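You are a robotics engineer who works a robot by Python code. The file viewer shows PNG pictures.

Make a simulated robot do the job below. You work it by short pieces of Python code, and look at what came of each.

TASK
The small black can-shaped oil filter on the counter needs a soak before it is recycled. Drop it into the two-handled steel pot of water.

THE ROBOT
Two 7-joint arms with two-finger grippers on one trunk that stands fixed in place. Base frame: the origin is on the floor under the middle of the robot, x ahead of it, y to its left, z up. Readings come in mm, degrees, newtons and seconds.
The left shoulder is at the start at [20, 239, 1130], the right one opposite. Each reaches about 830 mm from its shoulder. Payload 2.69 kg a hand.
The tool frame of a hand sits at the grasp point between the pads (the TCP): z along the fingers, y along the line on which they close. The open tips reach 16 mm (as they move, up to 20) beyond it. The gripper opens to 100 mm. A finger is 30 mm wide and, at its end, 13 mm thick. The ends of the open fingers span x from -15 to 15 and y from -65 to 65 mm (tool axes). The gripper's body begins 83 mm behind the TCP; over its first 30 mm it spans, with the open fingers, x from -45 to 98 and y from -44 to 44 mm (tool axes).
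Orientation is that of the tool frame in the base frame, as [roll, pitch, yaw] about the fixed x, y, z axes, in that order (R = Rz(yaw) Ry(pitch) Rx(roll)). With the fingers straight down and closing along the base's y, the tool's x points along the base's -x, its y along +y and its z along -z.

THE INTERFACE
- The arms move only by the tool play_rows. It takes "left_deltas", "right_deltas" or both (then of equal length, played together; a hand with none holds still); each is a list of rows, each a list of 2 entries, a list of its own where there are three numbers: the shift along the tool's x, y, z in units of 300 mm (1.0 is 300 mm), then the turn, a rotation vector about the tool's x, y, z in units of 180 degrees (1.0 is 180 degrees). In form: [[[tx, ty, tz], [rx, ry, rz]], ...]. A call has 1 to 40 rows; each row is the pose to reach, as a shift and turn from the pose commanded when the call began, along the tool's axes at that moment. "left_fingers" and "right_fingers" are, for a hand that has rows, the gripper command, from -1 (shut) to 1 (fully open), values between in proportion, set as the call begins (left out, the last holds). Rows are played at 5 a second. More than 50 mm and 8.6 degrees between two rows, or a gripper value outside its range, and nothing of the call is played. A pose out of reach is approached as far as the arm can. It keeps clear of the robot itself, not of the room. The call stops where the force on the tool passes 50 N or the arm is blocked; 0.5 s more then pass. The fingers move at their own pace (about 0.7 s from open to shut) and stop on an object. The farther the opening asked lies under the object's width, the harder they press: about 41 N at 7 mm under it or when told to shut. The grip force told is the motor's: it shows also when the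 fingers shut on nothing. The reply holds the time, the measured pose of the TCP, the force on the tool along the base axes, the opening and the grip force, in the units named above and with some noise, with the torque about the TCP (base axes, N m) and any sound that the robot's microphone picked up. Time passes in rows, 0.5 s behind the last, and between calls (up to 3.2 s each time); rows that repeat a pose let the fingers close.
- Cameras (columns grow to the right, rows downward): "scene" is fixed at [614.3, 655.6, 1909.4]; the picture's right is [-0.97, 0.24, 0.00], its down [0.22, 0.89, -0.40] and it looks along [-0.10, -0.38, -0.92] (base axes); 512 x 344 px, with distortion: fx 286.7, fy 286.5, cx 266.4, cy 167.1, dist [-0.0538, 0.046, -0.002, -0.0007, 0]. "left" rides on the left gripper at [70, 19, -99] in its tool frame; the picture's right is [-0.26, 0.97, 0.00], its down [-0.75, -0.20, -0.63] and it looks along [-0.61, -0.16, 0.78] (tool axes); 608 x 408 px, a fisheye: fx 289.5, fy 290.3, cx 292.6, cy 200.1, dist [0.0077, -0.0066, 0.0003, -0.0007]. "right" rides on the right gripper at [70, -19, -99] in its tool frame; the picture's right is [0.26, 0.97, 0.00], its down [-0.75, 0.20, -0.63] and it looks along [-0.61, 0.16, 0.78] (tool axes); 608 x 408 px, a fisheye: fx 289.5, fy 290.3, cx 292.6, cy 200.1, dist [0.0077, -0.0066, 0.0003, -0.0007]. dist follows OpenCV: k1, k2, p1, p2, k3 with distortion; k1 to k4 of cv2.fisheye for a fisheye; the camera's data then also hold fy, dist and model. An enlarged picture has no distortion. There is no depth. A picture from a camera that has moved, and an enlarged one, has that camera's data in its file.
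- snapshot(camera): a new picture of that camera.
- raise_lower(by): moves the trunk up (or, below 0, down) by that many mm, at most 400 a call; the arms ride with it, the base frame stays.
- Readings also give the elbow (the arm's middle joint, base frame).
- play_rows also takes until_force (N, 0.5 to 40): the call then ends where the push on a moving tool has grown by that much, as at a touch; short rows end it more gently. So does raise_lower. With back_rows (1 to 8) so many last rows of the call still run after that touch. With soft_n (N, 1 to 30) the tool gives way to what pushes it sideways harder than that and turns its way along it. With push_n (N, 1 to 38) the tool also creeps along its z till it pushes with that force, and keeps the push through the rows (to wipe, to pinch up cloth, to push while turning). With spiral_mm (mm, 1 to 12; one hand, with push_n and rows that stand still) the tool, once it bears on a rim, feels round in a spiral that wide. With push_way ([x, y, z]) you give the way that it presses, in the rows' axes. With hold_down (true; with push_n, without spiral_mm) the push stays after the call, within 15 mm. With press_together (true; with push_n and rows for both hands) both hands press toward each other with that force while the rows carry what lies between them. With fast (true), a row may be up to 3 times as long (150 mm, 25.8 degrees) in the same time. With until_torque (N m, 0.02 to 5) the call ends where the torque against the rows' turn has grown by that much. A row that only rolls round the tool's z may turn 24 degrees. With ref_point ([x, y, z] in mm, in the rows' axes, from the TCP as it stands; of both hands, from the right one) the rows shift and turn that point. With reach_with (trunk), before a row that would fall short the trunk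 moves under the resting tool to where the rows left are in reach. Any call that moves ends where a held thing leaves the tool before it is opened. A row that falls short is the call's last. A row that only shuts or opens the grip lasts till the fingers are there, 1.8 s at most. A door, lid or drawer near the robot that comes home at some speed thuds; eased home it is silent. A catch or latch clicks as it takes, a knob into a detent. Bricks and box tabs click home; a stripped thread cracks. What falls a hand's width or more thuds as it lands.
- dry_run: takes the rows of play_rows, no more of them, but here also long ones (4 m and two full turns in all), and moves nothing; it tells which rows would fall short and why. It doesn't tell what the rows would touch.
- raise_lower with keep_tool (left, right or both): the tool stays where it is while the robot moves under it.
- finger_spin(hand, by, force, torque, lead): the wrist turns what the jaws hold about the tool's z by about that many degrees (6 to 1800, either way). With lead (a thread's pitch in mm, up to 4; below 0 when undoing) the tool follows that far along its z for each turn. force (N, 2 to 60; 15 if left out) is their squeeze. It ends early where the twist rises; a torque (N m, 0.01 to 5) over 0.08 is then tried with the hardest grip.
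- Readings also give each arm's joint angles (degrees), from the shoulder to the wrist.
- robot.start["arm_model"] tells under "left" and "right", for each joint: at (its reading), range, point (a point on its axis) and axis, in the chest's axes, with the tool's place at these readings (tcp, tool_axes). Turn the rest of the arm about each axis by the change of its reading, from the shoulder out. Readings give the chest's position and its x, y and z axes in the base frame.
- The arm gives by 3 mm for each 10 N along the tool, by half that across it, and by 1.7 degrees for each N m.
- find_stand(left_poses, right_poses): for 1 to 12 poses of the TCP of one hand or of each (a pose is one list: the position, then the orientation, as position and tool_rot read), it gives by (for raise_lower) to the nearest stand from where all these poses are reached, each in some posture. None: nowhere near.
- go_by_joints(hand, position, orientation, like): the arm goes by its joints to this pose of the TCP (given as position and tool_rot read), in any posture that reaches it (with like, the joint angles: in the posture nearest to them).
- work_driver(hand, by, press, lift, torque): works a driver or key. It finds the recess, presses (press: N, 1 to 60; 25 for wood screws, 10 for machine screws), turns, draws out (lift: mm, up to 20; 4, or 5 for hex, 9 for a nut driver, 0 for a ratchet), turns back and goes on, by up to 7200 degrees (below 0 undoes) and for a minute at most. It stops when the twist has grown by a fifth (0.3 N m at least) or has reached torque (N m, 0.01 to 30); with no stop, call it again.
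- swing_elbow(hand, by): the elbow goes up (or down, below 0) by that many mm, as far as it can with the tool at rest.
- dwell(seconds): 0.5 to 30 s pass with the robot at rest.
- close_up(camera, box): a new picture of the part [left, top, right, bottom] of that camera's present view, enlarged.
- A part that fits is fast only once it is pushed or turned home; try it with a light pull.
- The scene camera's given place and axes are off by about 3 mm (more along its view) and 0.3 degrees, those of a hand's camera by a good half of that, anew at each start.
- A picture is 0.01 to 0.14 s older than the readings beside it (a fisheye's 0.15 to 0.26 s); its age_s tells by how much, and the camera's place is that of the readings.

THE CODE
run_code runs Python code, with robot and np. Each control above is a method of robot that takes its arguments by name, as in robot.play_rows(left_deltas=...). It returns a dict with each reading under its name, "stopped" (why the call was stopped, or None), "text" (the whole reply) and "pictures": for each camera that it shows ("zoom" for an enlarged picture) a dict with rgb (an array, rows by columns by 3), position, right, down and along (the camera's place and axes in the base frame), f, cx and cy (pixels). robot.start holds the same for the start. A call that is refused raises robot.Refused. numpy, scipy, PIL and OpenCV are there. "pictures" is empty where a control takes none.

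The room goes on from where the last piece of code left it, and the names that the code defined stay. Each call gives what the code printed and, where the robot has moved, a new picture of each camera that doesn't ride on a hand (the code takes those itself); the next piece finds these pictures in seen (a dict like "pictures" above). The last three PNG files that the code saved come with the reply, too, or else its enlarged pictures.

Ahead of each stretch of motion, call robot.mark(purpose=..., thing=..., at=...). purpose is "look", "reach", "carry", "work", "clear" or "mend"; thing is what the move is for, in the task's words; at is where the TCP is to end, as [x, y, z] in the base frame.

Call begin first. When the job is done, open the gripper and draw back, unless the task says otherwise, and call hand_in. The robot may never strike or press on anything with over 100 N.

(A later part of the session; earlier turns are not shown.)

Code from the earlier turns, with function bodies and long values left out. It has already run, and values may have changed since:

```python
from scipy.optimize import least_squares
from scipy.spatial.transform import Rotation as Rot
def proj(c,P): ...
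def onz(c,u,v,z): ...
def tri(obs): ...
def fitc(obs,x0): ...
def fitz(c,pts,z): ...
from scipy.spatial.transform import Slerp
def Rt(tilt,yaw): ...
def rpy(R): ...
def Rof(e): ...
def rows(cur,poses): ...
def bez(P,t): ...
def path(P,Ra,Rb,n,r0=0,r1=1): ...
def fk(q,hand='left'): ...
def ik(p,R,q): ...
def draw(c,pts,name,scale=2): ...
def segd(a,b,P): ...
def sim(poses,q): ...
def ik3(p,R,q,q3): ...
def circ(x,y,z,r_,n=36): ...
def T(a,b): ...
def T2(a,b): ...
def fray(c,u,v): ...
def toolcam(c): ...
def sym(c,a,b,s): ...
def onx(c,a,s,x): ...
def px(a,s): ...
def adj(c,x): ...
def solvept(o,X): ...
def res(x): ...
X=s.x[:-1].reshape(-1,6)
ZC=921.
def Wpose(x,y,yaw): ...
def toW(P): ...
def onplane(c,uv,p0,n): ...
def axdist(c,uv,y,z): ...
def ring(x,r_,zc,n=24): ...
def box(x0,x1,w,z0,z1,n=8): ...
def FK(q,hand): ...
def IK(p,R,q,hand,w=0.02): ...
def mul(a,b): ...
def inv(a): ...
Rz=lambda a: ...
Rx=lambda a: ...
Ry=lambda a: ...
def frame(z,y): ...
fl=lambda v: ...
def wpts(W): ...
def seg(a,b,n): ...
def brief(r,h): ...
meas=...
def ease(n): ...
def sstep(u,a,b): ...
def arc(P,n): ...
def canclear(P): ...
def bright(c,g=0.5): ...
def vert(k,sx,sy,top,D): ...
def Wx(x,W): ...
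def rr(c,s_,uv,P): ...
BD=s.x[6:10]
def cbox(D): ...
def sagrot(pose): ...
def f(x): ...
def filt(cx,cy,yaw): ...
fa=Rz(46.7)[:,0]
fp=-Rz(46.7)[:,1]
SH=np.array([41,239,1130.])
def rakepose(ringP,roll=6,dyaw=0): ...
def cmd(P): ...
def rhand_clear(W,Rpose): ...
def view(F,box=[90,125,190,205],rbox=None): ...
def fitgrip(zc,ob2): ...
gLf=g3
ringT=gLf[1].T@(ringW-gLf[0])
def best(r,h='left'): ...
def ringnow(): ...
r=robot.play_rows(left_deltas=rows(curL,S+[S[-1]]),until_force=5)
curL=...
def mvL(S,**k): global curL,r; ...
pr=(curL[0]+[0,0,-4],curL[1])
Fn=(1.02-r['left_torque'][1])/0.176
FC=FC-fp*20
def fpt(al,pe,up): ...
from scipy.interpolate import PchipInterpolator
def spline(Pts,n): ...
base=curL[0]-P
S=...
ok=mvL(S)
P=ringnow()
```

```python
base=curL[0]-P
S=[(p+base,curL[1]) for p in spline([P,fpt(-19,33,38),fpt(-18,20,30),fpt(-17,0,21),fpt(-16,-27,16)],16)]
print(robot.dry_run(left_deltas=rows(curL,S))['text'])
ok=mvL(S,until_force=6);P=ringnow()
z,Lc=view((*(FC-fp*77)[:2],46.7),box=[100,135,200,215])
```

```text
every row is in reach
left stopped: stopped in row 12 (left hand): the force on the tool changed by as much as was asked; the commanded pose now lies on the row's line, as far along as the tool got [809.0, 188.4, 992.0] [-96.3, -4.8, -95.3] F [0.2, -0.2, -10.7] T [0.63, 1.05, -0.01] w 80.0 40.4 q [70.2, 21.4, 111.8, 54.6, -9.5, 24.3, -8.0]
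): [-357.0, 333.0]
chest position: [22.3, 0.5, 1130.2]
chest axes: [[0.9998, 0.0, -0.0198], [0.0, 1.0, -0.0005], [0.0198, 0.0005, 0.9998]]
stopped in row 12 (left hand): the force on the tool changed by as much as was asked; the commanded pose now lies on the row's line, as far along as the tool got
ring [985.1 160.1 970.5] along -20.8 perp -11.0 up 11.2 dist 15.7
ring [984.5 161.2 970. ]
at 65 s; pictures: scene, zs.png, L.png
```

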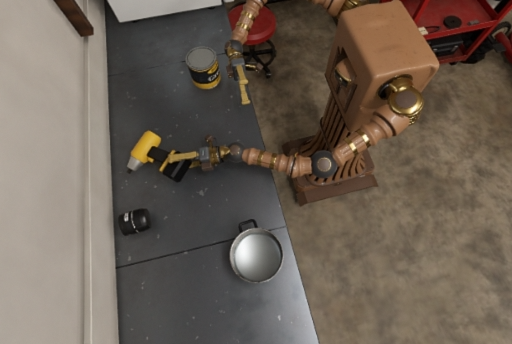

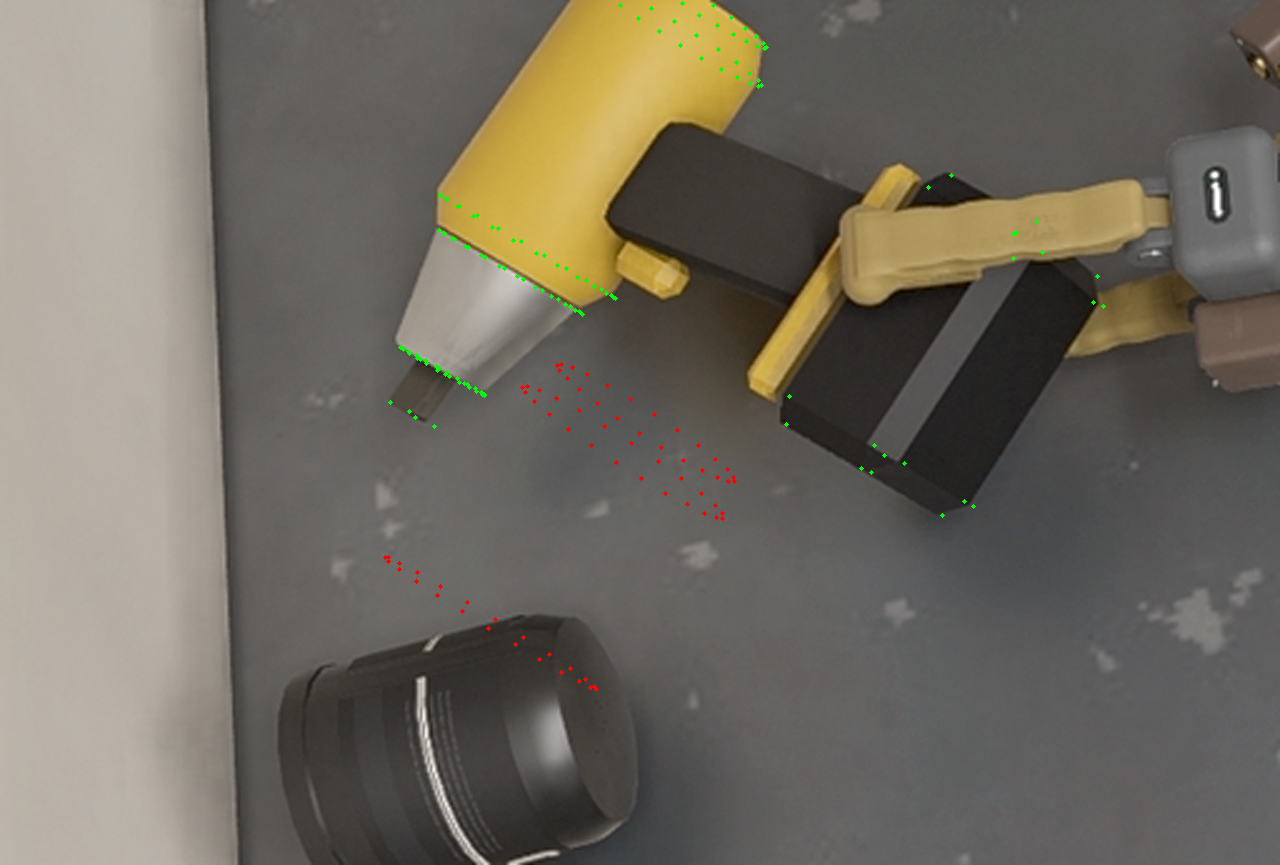

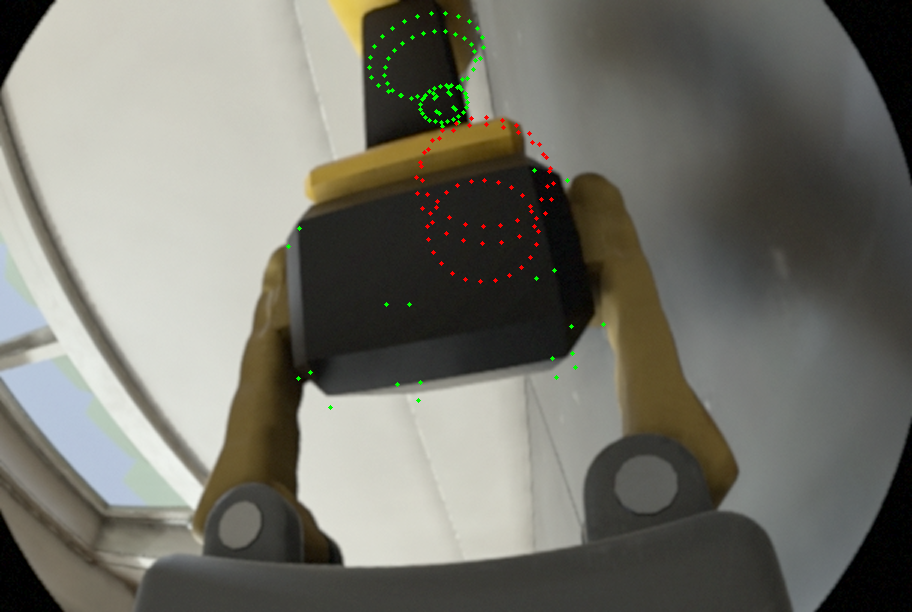

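```python
S3=robot.snapshot(camera='scene')['pictures']['scene'];draw(S3,[],'S3.png')
z=adj(robot.close_up(camera='scene',box=[100,190,180,260])['pictures']['zoom'],X[0]);draw(bright(z,.7),[],'zs.png',2.5)
zc4=robot.close_up(camera='left',box=[170,60,430,280])['pictures']['zoom'];draw(bright(zc4,.5),[],'c.png',1.5)
```

```text
at 65 s; pictures: S3.png, zs.png, c.png
```

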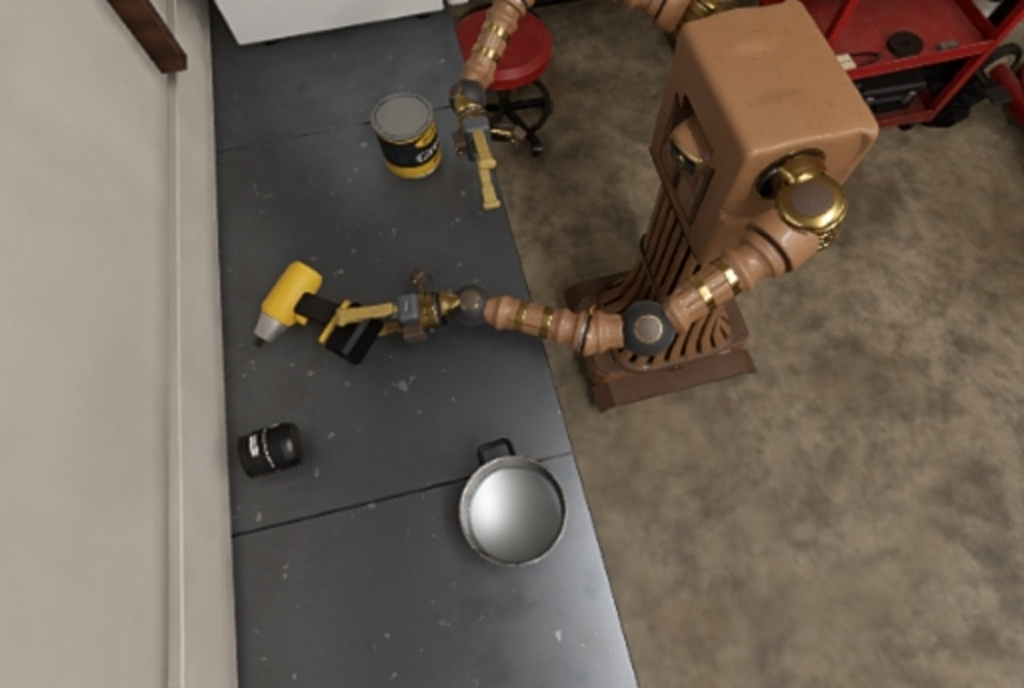

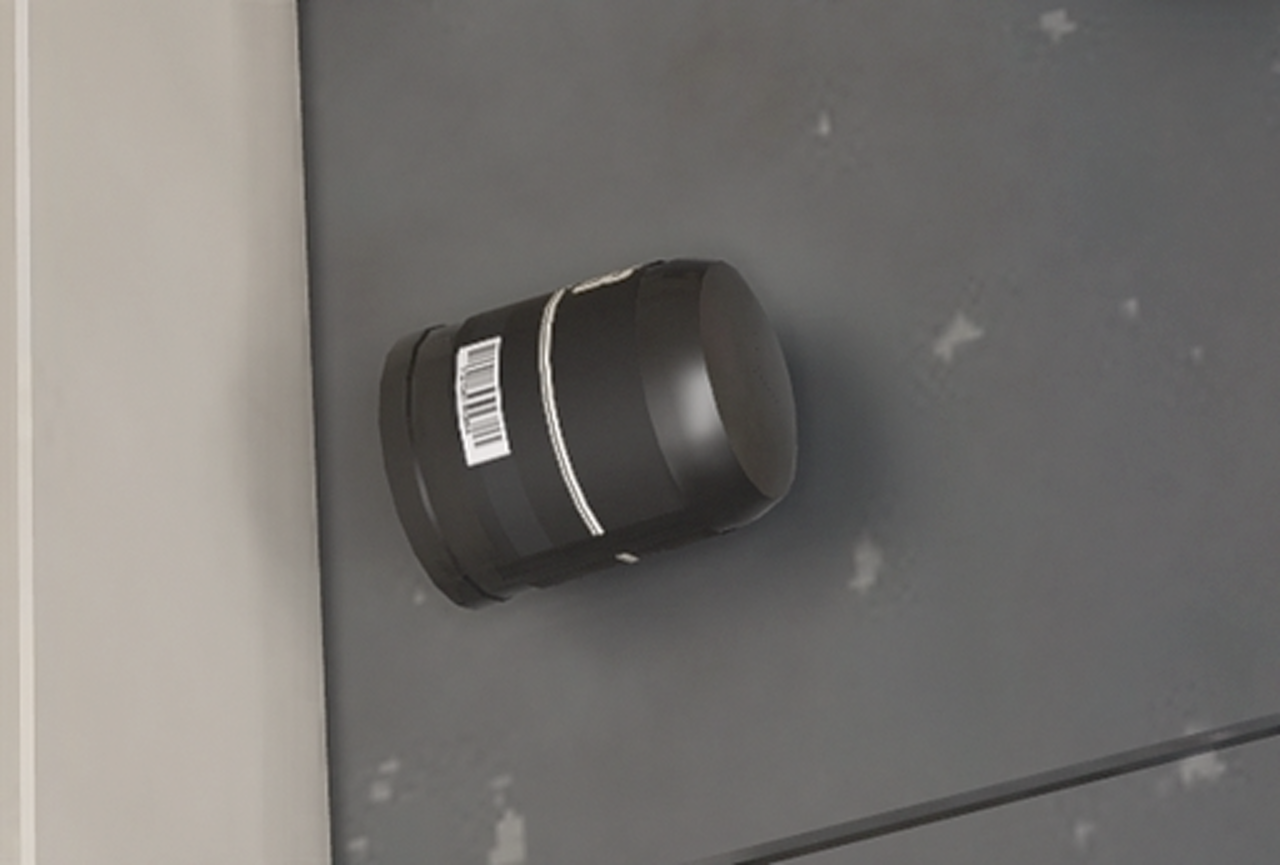

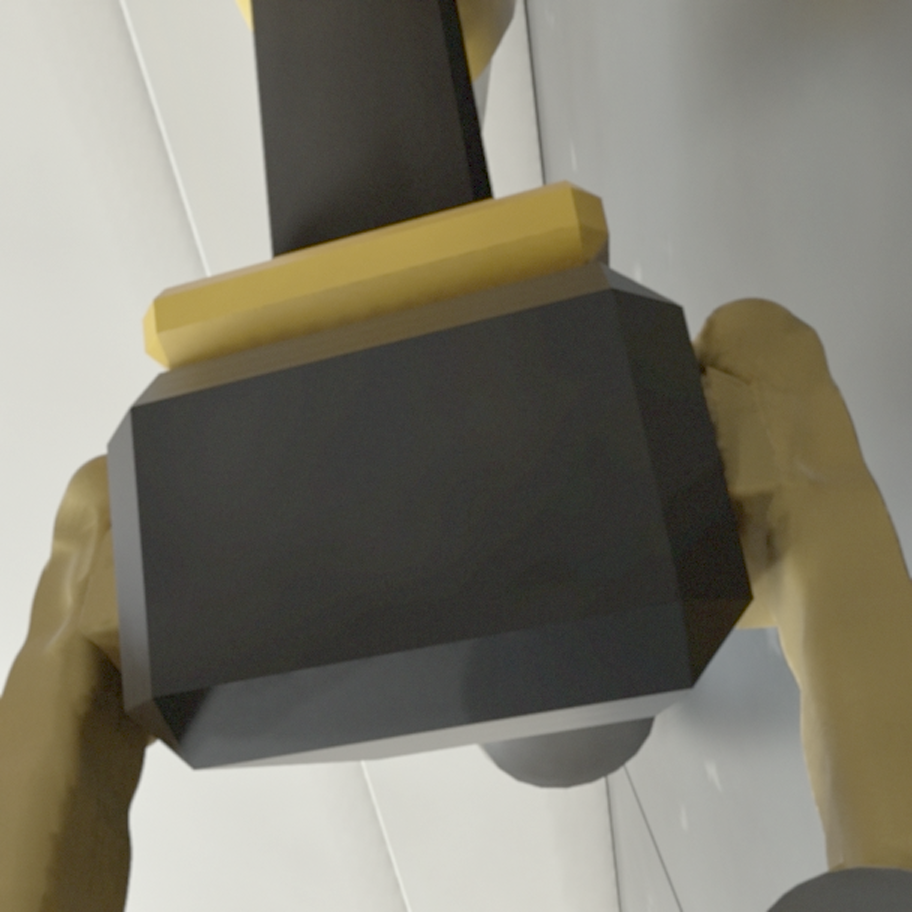

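```python
def fitfilt(z,sil,x0,s_=2.5):
    # sil: points on the outline
    from scipy.spatial import ConvexHull
    uv=np.array([px(a,s_) for a in sil])
    def f(x):
        P=np.vstack([ring(-40,33.6,38.3,72),ring(-27,37.7,38.3,72),ring(40,38.4,38.3,72)])
        Q=proj(z,np.array([x[0],x[1],ZC])+P@Rz(x[2]).T);E=ConvexHull(Q).equations
        return (uv@E[:,:2].T+E[:,2]).max(1)
    s=least_squares(f,x0,diff_step=1e-5);return s.x,np.round(s.fun,1)
Fp,e=fitfilt(z,[(380,390),(398,340),(440,325),(665,260),(722,260),(775,330),(797,440),(785,497),(740,528),(470,608),(425,560),(390,480)],[990,340,3]);print(Fp,e)
draw(bright(z,.7),[(filt(*Fp),(255,0,0))],'zs.png',2.5)
v=np.array([*Fp[:2],959.3])-SH;print(np.linalg.norm(v),np.degrees(np.arctan2(v[1],v[0])))
print(np.linalg.norm(np.array([1019.3,129.8,1003.7])-SH), gLf[1].T@(np.array([-105,0,174.5])-gLf[0]),ringT)
```

```text
[985.14610024 362.20832018   3.36534652] [ 1.8  1.2 -0.1  0.7  1.   1.5  0.8  1.   1.3  1.  -0.4  0.9]
967.3317108178687 7.434918266717717
992.4450715278906 [ -4.28900074   3.42011413 189.24493197] [  9.01507123   3.26898637 178.67319222]
at 65 s; pictures: zs.png
```

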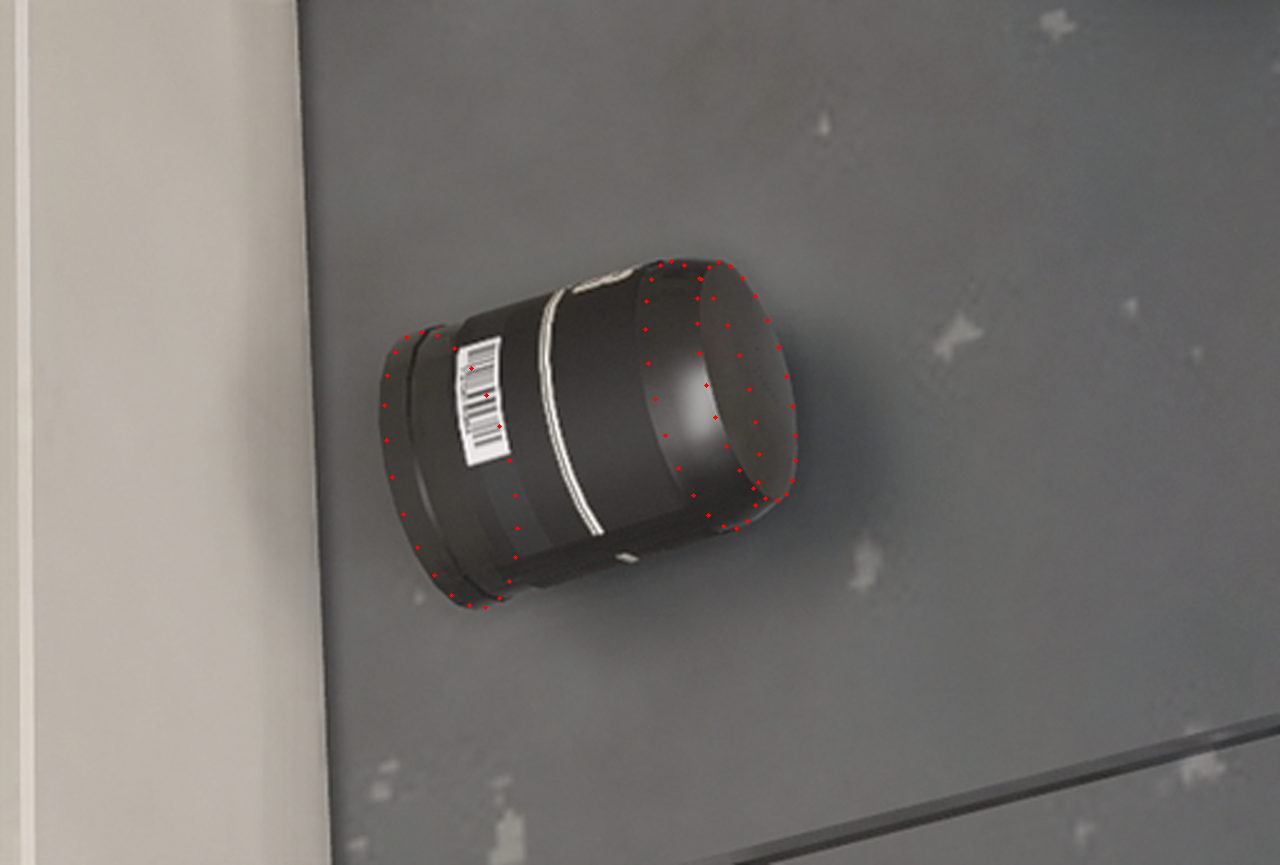

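```python
curL=(curL[0],S[0][1])
tipW=np.array([-105,0,174.5]);tipT=gLf[1].T@(tipW-gLf[0])
def setF(Fp):
    global FC,fa,fp
    FC=np.array([Fp[0],Fp[1],959.3]);fa=Rz(Fp[2])[:,0];fp=-Rz(Fp[2])[:,1]
setF(Fp)
def tippose(tip,dyaw=0,roll=5,pitch=10.):
    b=np.degrees(np.arctan2(tip[1]-SH[1],tip[0]-SH[0]))
    R=Rz(b+dyaw)@Ry(pitch)@frame([1,0,0],[0,0,-1])@Rz(-roll)
    return tip-R@tipT,R
def tocmd(poses):
    a=best(r);dR=a[1].T@curL[1]
    return [(p+curL[0]-a[0],R@dR) for p,R in poses]
def tipnow():
    b=best(r);P=b[0]+b[1]@tipT;v=P-FC;W=mul(b,inv(gLf));ax=-W[1][:,0]
    print('tip',np.round(P,1),'along %.1f perp %.1f up %.1f'%(v@fa,v@fp,v[2]),'anvil yaw %.1f'%np.degrees(np.arctan2(ax[1],ax[0])),'wrist %.0f'%np.linalg.norm(b[0]-205*b[1][:,2]-SH),'low %.0f'%wpts(W)[:,2].min());return P
P=tipnow()
T1=tippose(fpt(19,49,0));a=best(r)
sl=Slerp([0,1],Rot.from_matrix([a[1],T1[1]]))
S=[]
for u,p in arc([P,(P+fpt(19,49,0))/2+[5,0,3],fpt(19,49,0)],12):
    R=sl(u).as_matrix();S.append((p-R@tipT,R))
S=tocmd(S)
print(robot.dry_run(left_deltas=rows(curL,S))['text'])
robot.mark(purpose='mend',thing='oil filter, raked back from the wall',at=fl(T1[0]))
ok=mvL(S);P=tipnow()
z,Lc=view(Fp,box=[100,175,200,255])
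```

```text
tip [996.8 172.2 968.1] along 0.5 perp 190.3 up 8.8 anvil yaw 46.1 wrist 578 low 946
every row is in reach
left stopped: None [822.4, 290.3, 999.4] [-99.6, -4.9, -85.6] F [-0.2, -0.1, -10.4] T [0.45, 1.11, 0.01] w 80.0 40.3 q [74.8, 26.3, 107.4, 49.1, 0.4, 25.5, -10.5]
tip [1008.1  305.5  964.3] along 19.6 perp 58.0 up 5.0 anvil yaw 56.0 wrist 589 low 945
ring [998.4 292.  967.3]
at 68 s; pictures: scene, zs.png, L.png
```

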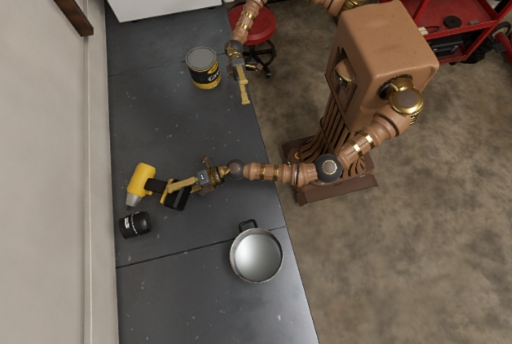

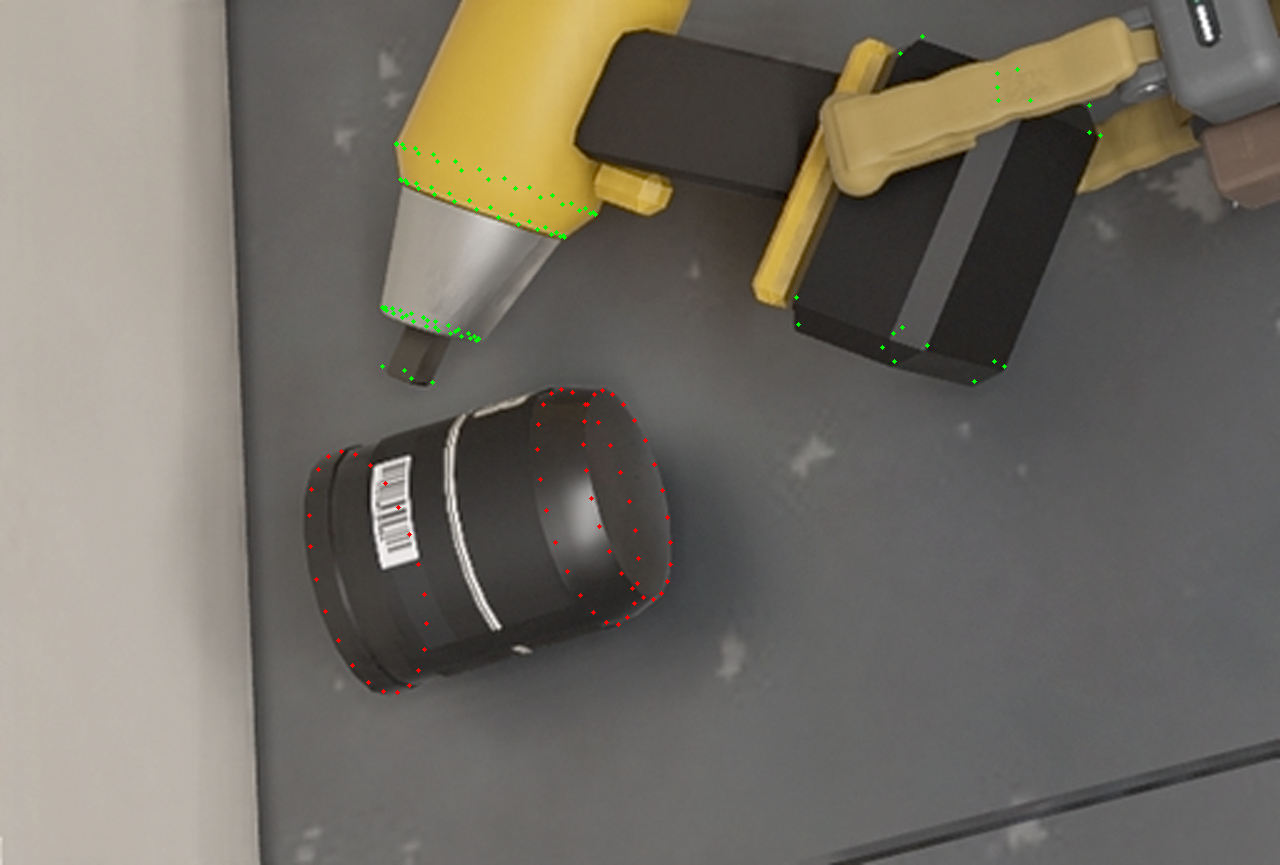

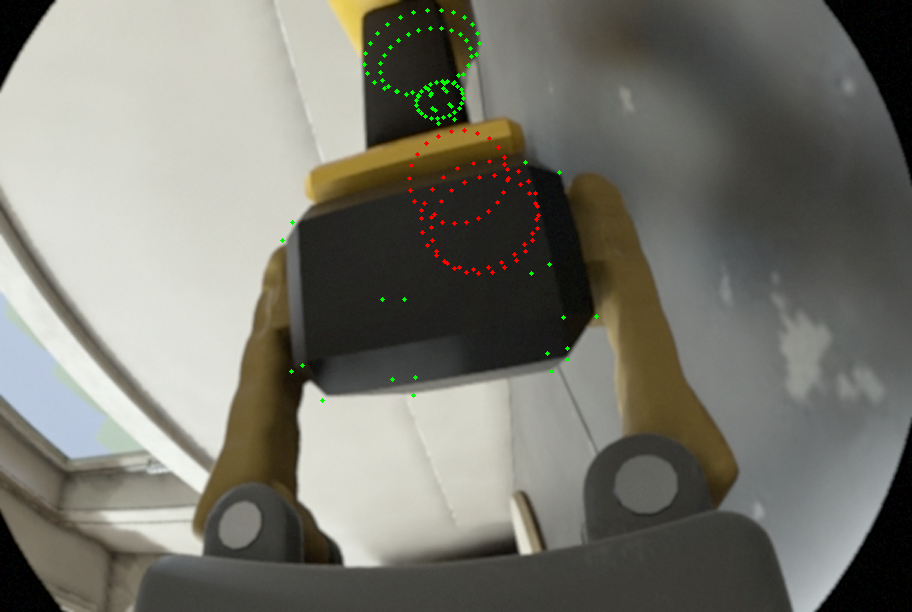

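```python
base=curL[0]-P
S=[(p+base,curL[1]) for p in spline([P,fpt(21,42,-1),fpt(26,33,-2),fpt(30,24,-2),fpt(32,15,-2)],10)]
print(robot.dry_run(left_deltas=rows(curL,S))['text'])
Rk=curL[1]
ok=mvL(S,until_force=7);curL=(curL[0],Rk);P=tipnow()
z,Lc=view(Fp,box=[100,185,200,265])
```

```text
every row is in reach
left stopped: None [835.5, 330.0, 989.9] [-99.8, -5.0, -85.6] F [-0.9, 0.4, -9.2] T [0.46, 1.09, -0.03] w 80.0 40.3 q [76.8, 25.1, 103.8, 37.8, 2.0, 15.8, -8.8]
tip [1020.6  345.3  954.8] along 34.4 perp 19.0 up -4.5 anvil yaw 55.9 wrist 607 low 936
ring [1011.4  331.6  957.2]
at 72 s; pictures: scene, zs.png, L.png
```

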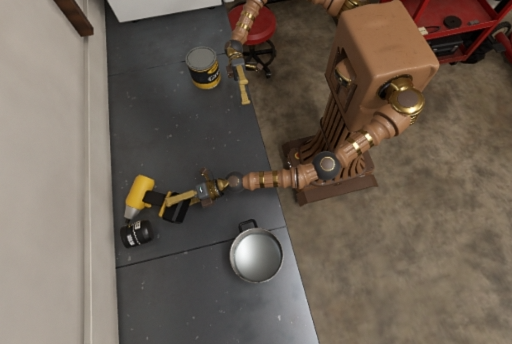

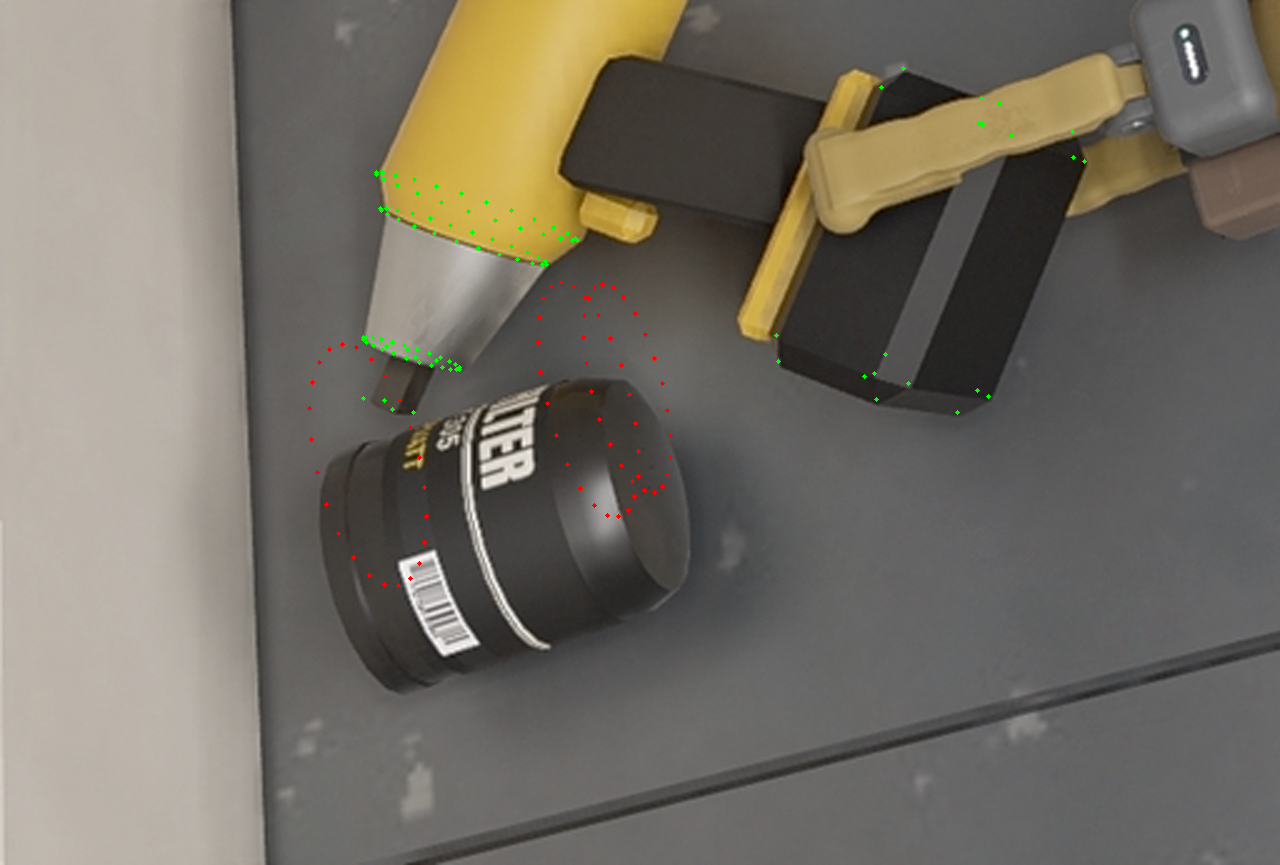

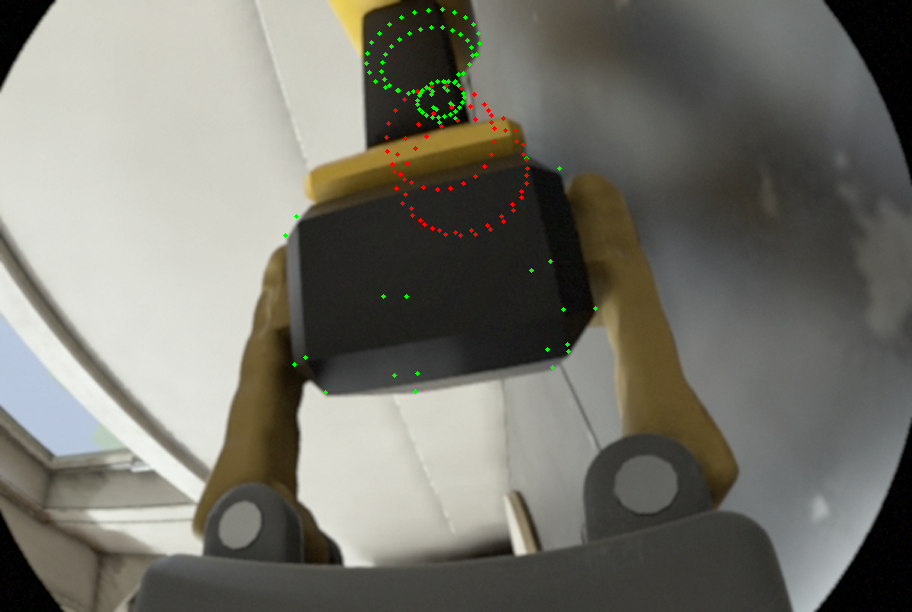

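```python
def autofit(Fp0,show=True):
    c=proj(adj({k:v for k,v in S3.items() if k!='rgb'},X[0]),[Fp0[0],Fp0[1],959])[0]
    z=adj(robot.close_up(camera='scene',box=[int(c[0]-42),int(c[1]-28),int(c[0]+42),int(c[1]+28)])['pictures']['zoom'],X[0])
    if show: draw(bright(z,.7),[(filt(*Fp0),(255,0,0))],'zs.png',2.5)
    return z
z=autofit([983,396,5.5])
```

```text
at 72 s; pictures: zs.png
```

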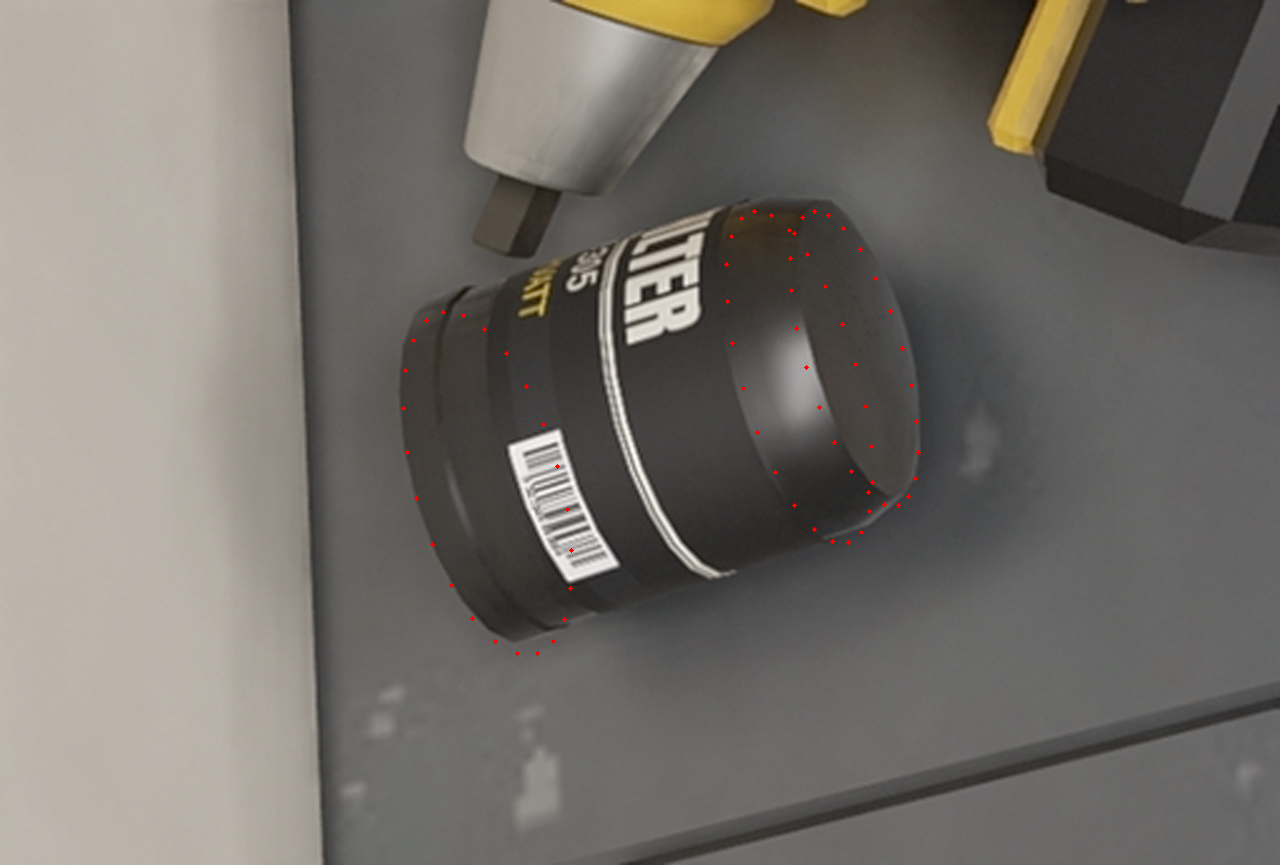

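```python
Fp,e=fitfilt(z,[(400,385),(420,305),(465,286),(750,198),(828,200),(890,300),(921,420),(908,490),(855,530),(515,640),(455,595),(415,500)],[983,393,5.5]);print(Fp,e);setF(Fp)
from scipy.spatial import ConvexHull
def fdense(F):
    P=np.vstack([ring(x,np.interp(x,[-40,-26,40],[33.6,37.7,38.4]),38.3,72) for x in np.linspace(-40,40,41)]+[ring(-40,rr_,38.3,36) for rr_ in (5,12,20,27)]+[ring(40,rr_,38.3,36) for rr_ in (5,12,20,27,33)])
    return np.array([F[0],F[1],ZC])+P@Rz(F[2]).T
parts={'body':np.vstack([ring(-39,31.7,174.5),ring(48,31.7,174.5),ring(60,26,174.5),ring(-49,26,174.5)]),'cone':np.vstack([ring(-49,26,174.5),ring(-88,15,174.5)]),'anvil':box(-105,-88,5.5,169,180,2),'batt':np.vstack([cbox(BD),box(-43,43,31,49,60,2)]),'handle':box(-16,30,16,60,150,2),'trig':box(-30,-16,5,118,145,2)}
parts['hull']=np.vstack(list(parts.values()))
EQ={k:ConvexHull(v).equations for k,v in parts.items()}
def gaps(pose,F):
    W=mul(pose,inv(gLf));Q=(fdense(F)-W[0])@W[1]
    return {k:round(float((Q@E[:,:3].T+E[:,3]).max(1).min()),1) for k,E in EQ.items()}
for n,p,e,F in [('near',[839.7,165.7,1027.7],[-95.2,-5.8,-96.1],(1022,154,46.7)),('touch',[839.6,168.4,1026.6],[-94.4,-6.0,-95.9],(1022,154,46.7)),('end1',[786.4,222.4,1016.2],[-95.9,-5.7,-95.2],(1007.4,167.7,46.7)),('pose2',[843.2,155.4,1021.9],[-94.9,-4.9,-95.2],(1007.4,167.7,46.7)),('now',r['left_position'],r['left_tool_rot'],Fp)]:
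    print(n,gaps((np.array(p),Rof(e)),F))
```

```text
[983.05542461 393.34317632   3.87086498] [0.8 1.4 0.4 2.  1.7 0.2 2.6 1.6 1.6 0.9 2.1 1.2]
near {'body': 19.1, 'cone': -2.7, 'anvil': 3.9, 'batt': 70.0, 'handle': 52.1, 'trig': 38.1, 'hull': -3.8}
touch {'body': 16.5, 'cone': -2.0, 'anvil': 5.1, 'batt': 71.5, 'handle': 49.5, 'trig': 35.5, 'hull': -3.0}
end1 {'body': 12.5, 'cone': 8.2, 'anvil': 12.1, 'batt': 128.3, 'handle': 47.0, 'trig': 45.9, 'hull': 7.4}
pose2 {'body': 20.4, 'cone': 3.8, 'anvil': 7.6, 'batt': 45.1, 'handle': 53.4, 'trig': 39.4, 'hull': -7.7}
now {'body': 34.9, 'cone': 13.0, 'anvil': 5.8, 'batt': 39.1, 'handle': 55.3, 'trig': 41.3, 'hull': -10.1}
at 72 s; pictures: none, as the robot has not moved
```

```python
def axispose(Xc,pt,dyaw=0,roll=15,pitch=7.):
    # pose with the wrench axis point Xc at pt
    b=np.degrees(np.arctan2(pt[1]-SH[1],pt[0]-SH[0]))
    R=Rz(b+dyaw)@Ry(pitch)@frame([1,0,0],[0,0,-1])@Rz(-roll)
    return pt-R@(gLf[1].T@(np.array([Xc,0,174.5])-gLf[0])),R
def mingap(P,F): return min(v for k,v in gaps(P,F).items() if k!='hull')
def wd(P): return round(np.linalg.norm(P[0]-205*P[1][:,2]-SH))
T2=axispose(-68,fpt(12,0,60),dyaw=2)
T2=(T2[0]+[0,0,1-mingap(T2,Fp)],T2[1]);print(gaps(T2,Fp),wd(T2),np.degrees(np.arcsin(mul(T2,inv(gLf))[1][2,0])))
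a=best(r);P=tipnow();tip2=T2[0]+T2[1]@tipT
sl=Slerp([0,1],Rot.from_matrix([a[1],T2[1]]));S=[]
n=14
for u,p in zip(ease(n),spline([P,P+fp*4-fa*2+[0,0,35],P+[-1,6,66],(P+tip2)/2*[1,1,0]+[0,4,tip2[2]+18],tip2+[0,-3,10],tip2],n)):
    R=sl(min(1,u*1.3)).as_matrix();S.append((p-R@tipT,R))
print([(mingap(s_,Fp),wd(s_)) for s_ in S])
S=tocmd(S)
d=robot.dry_run(left_deltas=rows(curL,S))['text'];print(d);assert d.startswith('every')
ok=mvL(S);P=tipnow();print(gaps(best(r),Fp))
z,Lc=view(Fp,box=[100,185,200,265])
```

```text
{'body': 6.2, 'cone': 1.0, 'anvil': 10.2, 'batt': 50.6, 'handle': 21.7, 'trig': 21.1, 'hull': -3.0} 601 16.5797431252081
tip [1020.6  345.3  954.8] along 34.2 perp 50.5 up -4.5 anvil yaw 55.9 wrist 607 low 936
[(6.5, 606), (7.8, 605), (9.7, 602), (11.9, 600), (14.8, 598), (18.6, 597), (19.0, 598), (17.8, 598), (18.7, 598), (16.4, 599), (13.1, 599), (9.0, 600), (3.1, 601), (1.0, 601)]
every row is in reach
left stopped: None [828.1, 389.1, 1038.2] [-97.2, -14.9, -76.4] F [0.6, 0.0, -8.8] T [0.23, 1.24, -0.02] w 80.0 40.2 q [78.3, 29.3, 109.0, 41.4, 1.3, 23.0, -1.7]
tip [1011.   429.8 1011.1] along 30.3 perp -34.5 up 51.8 anvil yaw 63.6 wrist 602 low 986
{'body': 7.9, 'cone': 4.4, 'anvil': 14.4, 'batt': 51.1, 'handle': 22.5, 'trig': 23.2, 'hull': 0.3}
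ring [1003.6  415.8 1015.7]
at 75 s; pictures: scene, zs.png, L.png
```

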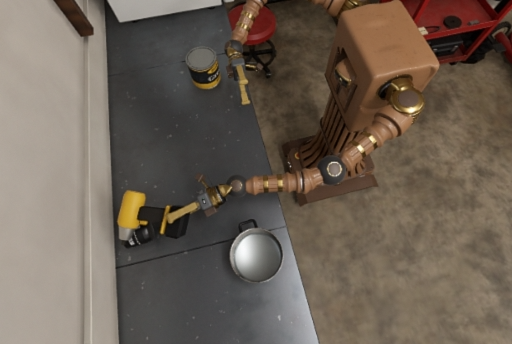

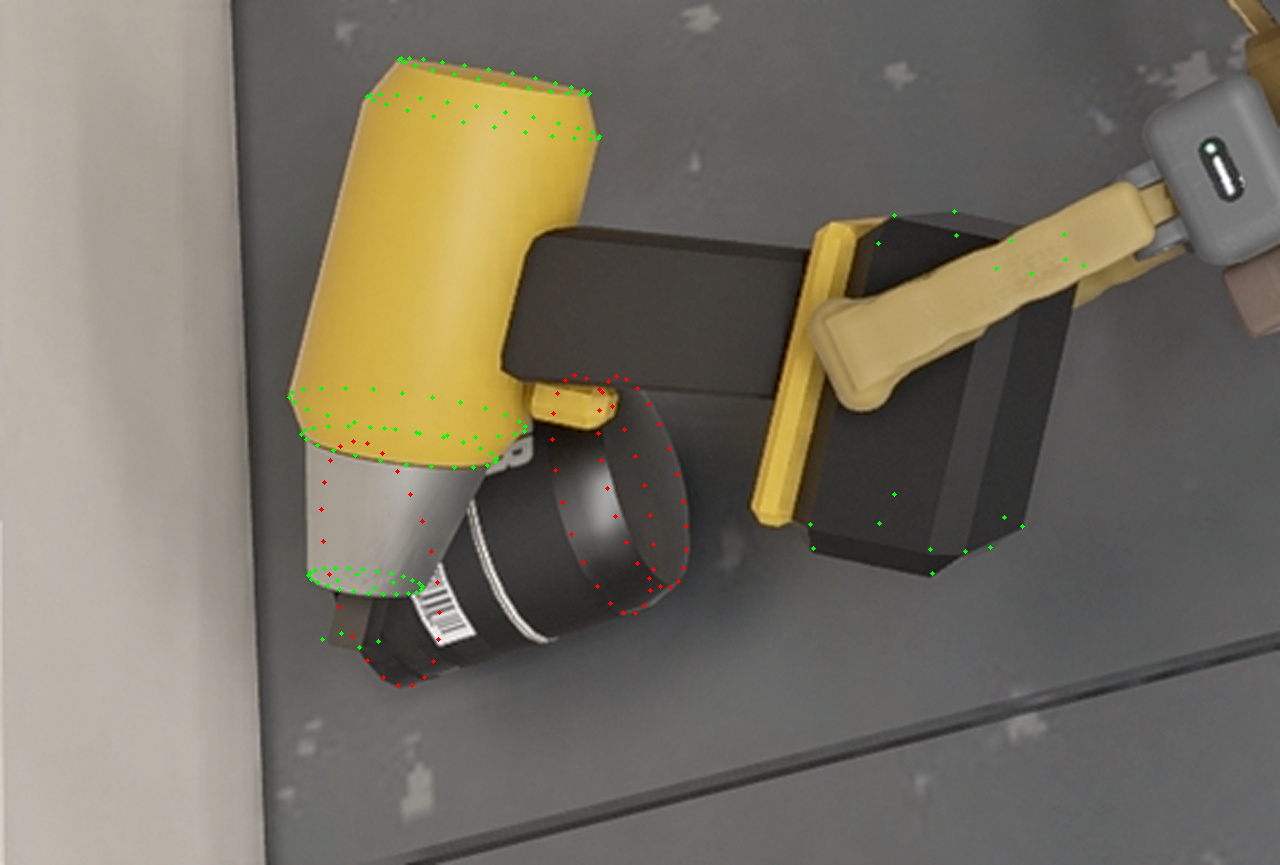

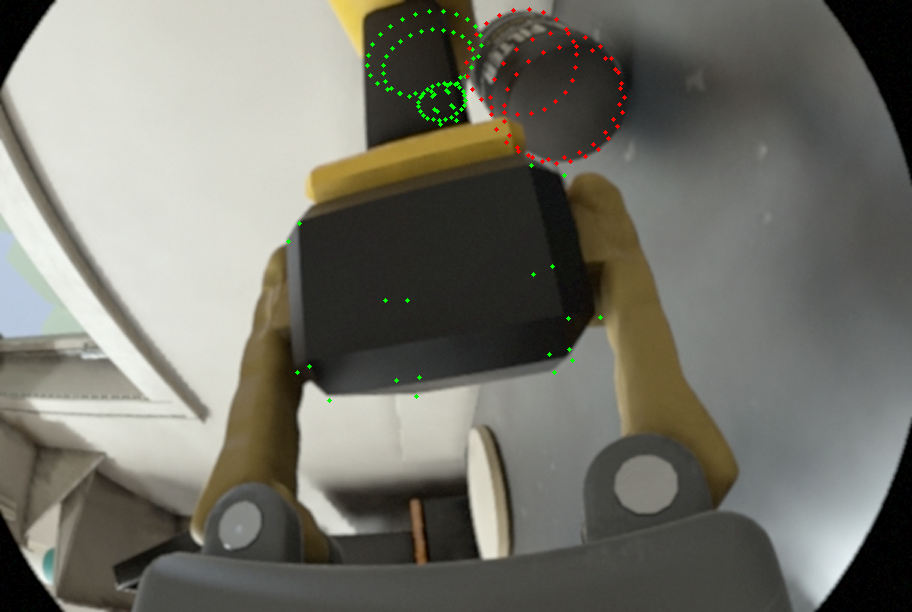

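```python
T0=np.array(r['left_torque'])
def pressN(): return (T0[1]-r['left_torque'][1])/0.165
ok=mvL(seg(curL,(curL[0]+[0,0,-10],curL[1]),4));print(pressN(),gaps(best(r),Fp))
if ok and pressN()<3.3:
    ok=mvL(seg(curL,(curL[0]+[0,0,-min(4.5,4.5-pressN())],curL[1]),2));print(pressN(),gaps(best(r),Fp))
P=tipnow()
if ok and 2.5<pressN()<8:
    ok=mvL(seg(curL,(curL[0]-fa*22,curL[1]),7));print(pressN(),gaps(best(r),Fp));P=tipnow()
z,Lc=view(Fp,box=[100,185,200,265])
```

```text
left stopped: None [831.0, 388.5, 1032.9] [-96.6, -15.0, -76.8] F [0.6, -0.5, -8.3] T [0.22, 1.08, 0.01] w 80.0 39.6 q [77.4, 28.5, 110.1, 40.0, -2.2, 21.7, 0.7]
0.9696969696969692 {'body': 4.8, 'cone': 0.7, 'anvil': 11.0, 'batt': 48.4, 'handle': 20.0, 'trig': 20.2, 'hull': -4.0}
left stopped: None [828.7, 389.7, 1029.6] [-96.2, -15.3, -76.7] F [-2.1, -0.4, -7.0] T [0.26, 0.79, 0.06] w 80.0 40.5 q [76.6, 28.3, 111.3, 39.7, -4.8, 21.4, 2.4]
2.727272727272727 {'body': 2.5, 'cone': -1.1, 'anvil': 10.0, 'batt': 49.1, 'handle': 18.4, 'trig': 18.5, 'hull': -6.1}
tip [1012.4  430.2 1005.7] along 31.8 perp -34.8 up 46.4 anvil yaw 63.2 wrist 604 low 978
left stopped: None [805.3, 393.2, 1028.4] [-96.2, -15.2, -76.2] F [0.7, -0.1, -6.3] T [0.19, 0.64, -0.08] w 80.0 40.4 q [73.8, 35.0, 111.5, 53.1, -4.5, 28.3, 3.0]
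3.6363636363636362 {'body': -0.9, 'cone': -2.5, 'anvil': 10.9, 'batt': 72.9, 'handle': 20.5, 'trig': 19.6, 'hull': -5.2}
tip [ 988.4  435.6 1004.1] along 8.2 perp -41.8 up 44.8 anvil yaw 63.8 wrist 582 low 976
ring [ 980.9  421.3 1009. ]
at 79 s; pictures: scene, zs.png, L.png
```

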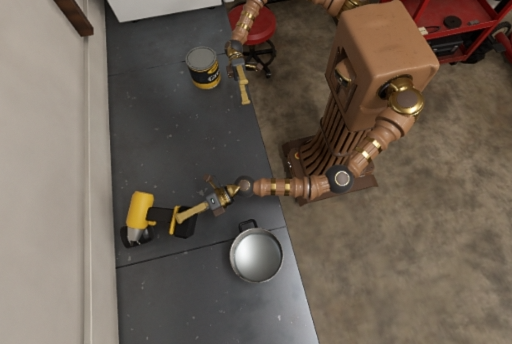

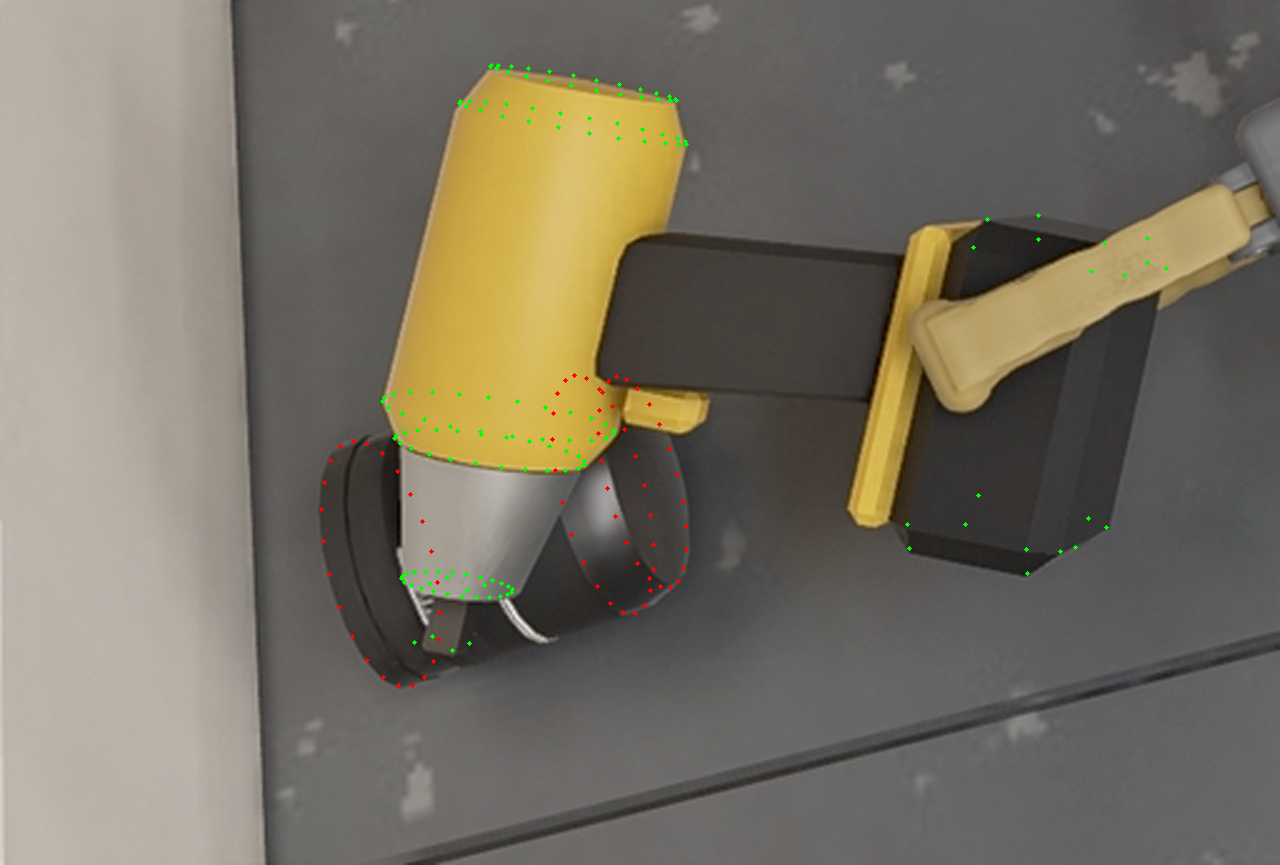

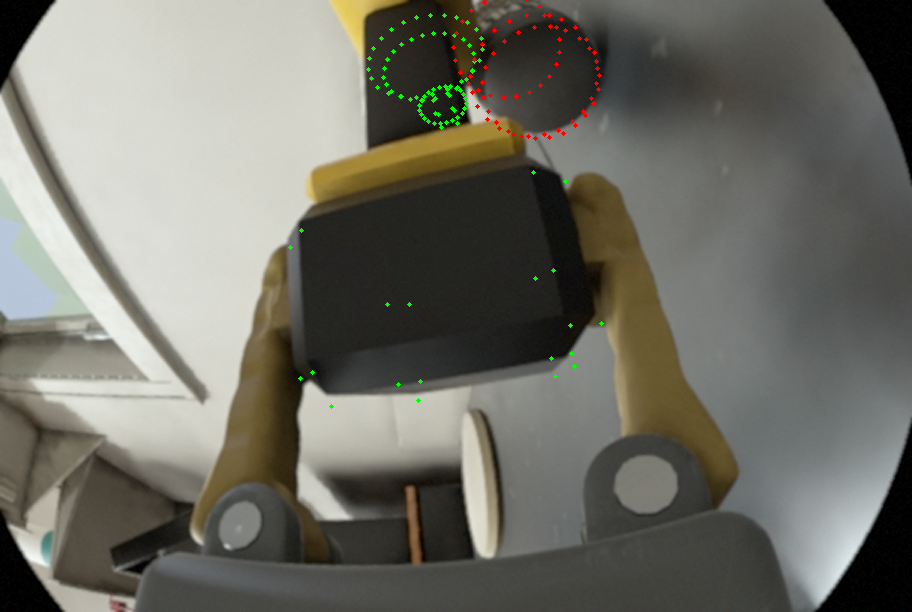

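```python
ok=mvL(seg(curL,(curL[0]+fp*46+[0,0,-1.5],curL[1]),10));print(pressN());P=tipnow()
Fq=[*(FC+fp*23)[:2],Fp[2]];print(gaps(best(r),Fq))
z,Lc=view(Fq,box=[100,185,200,265])
```

```text
left stopped: None [807.5, 347.0, 1028.5] [-95.6, -15.0, -76.3] F [-0.9, -0.8, -4.8] T [0.32, 0.48, -0.04] w 80.0 39.9 q [72.1, 31.1, 114.4, 55.4, -8.0, 33.5, 2.6]
4.6060606060606055
tip [ 990.8  390.1 1005.5] along 7.5 perp 3.7 up 46.2 anvil yaw 63.7 wrist 577 low 976
{'body': 9.3, 'cone': -1.6, 'anvil': 5.5, 'batt': 67.0, 'handle': 33.2, 'trig': 26.0, 'hull': -4.3}
ring [ 983.3  375.4 1010.8]
at 81 s; pictures: scene, zs.png, L.png
```

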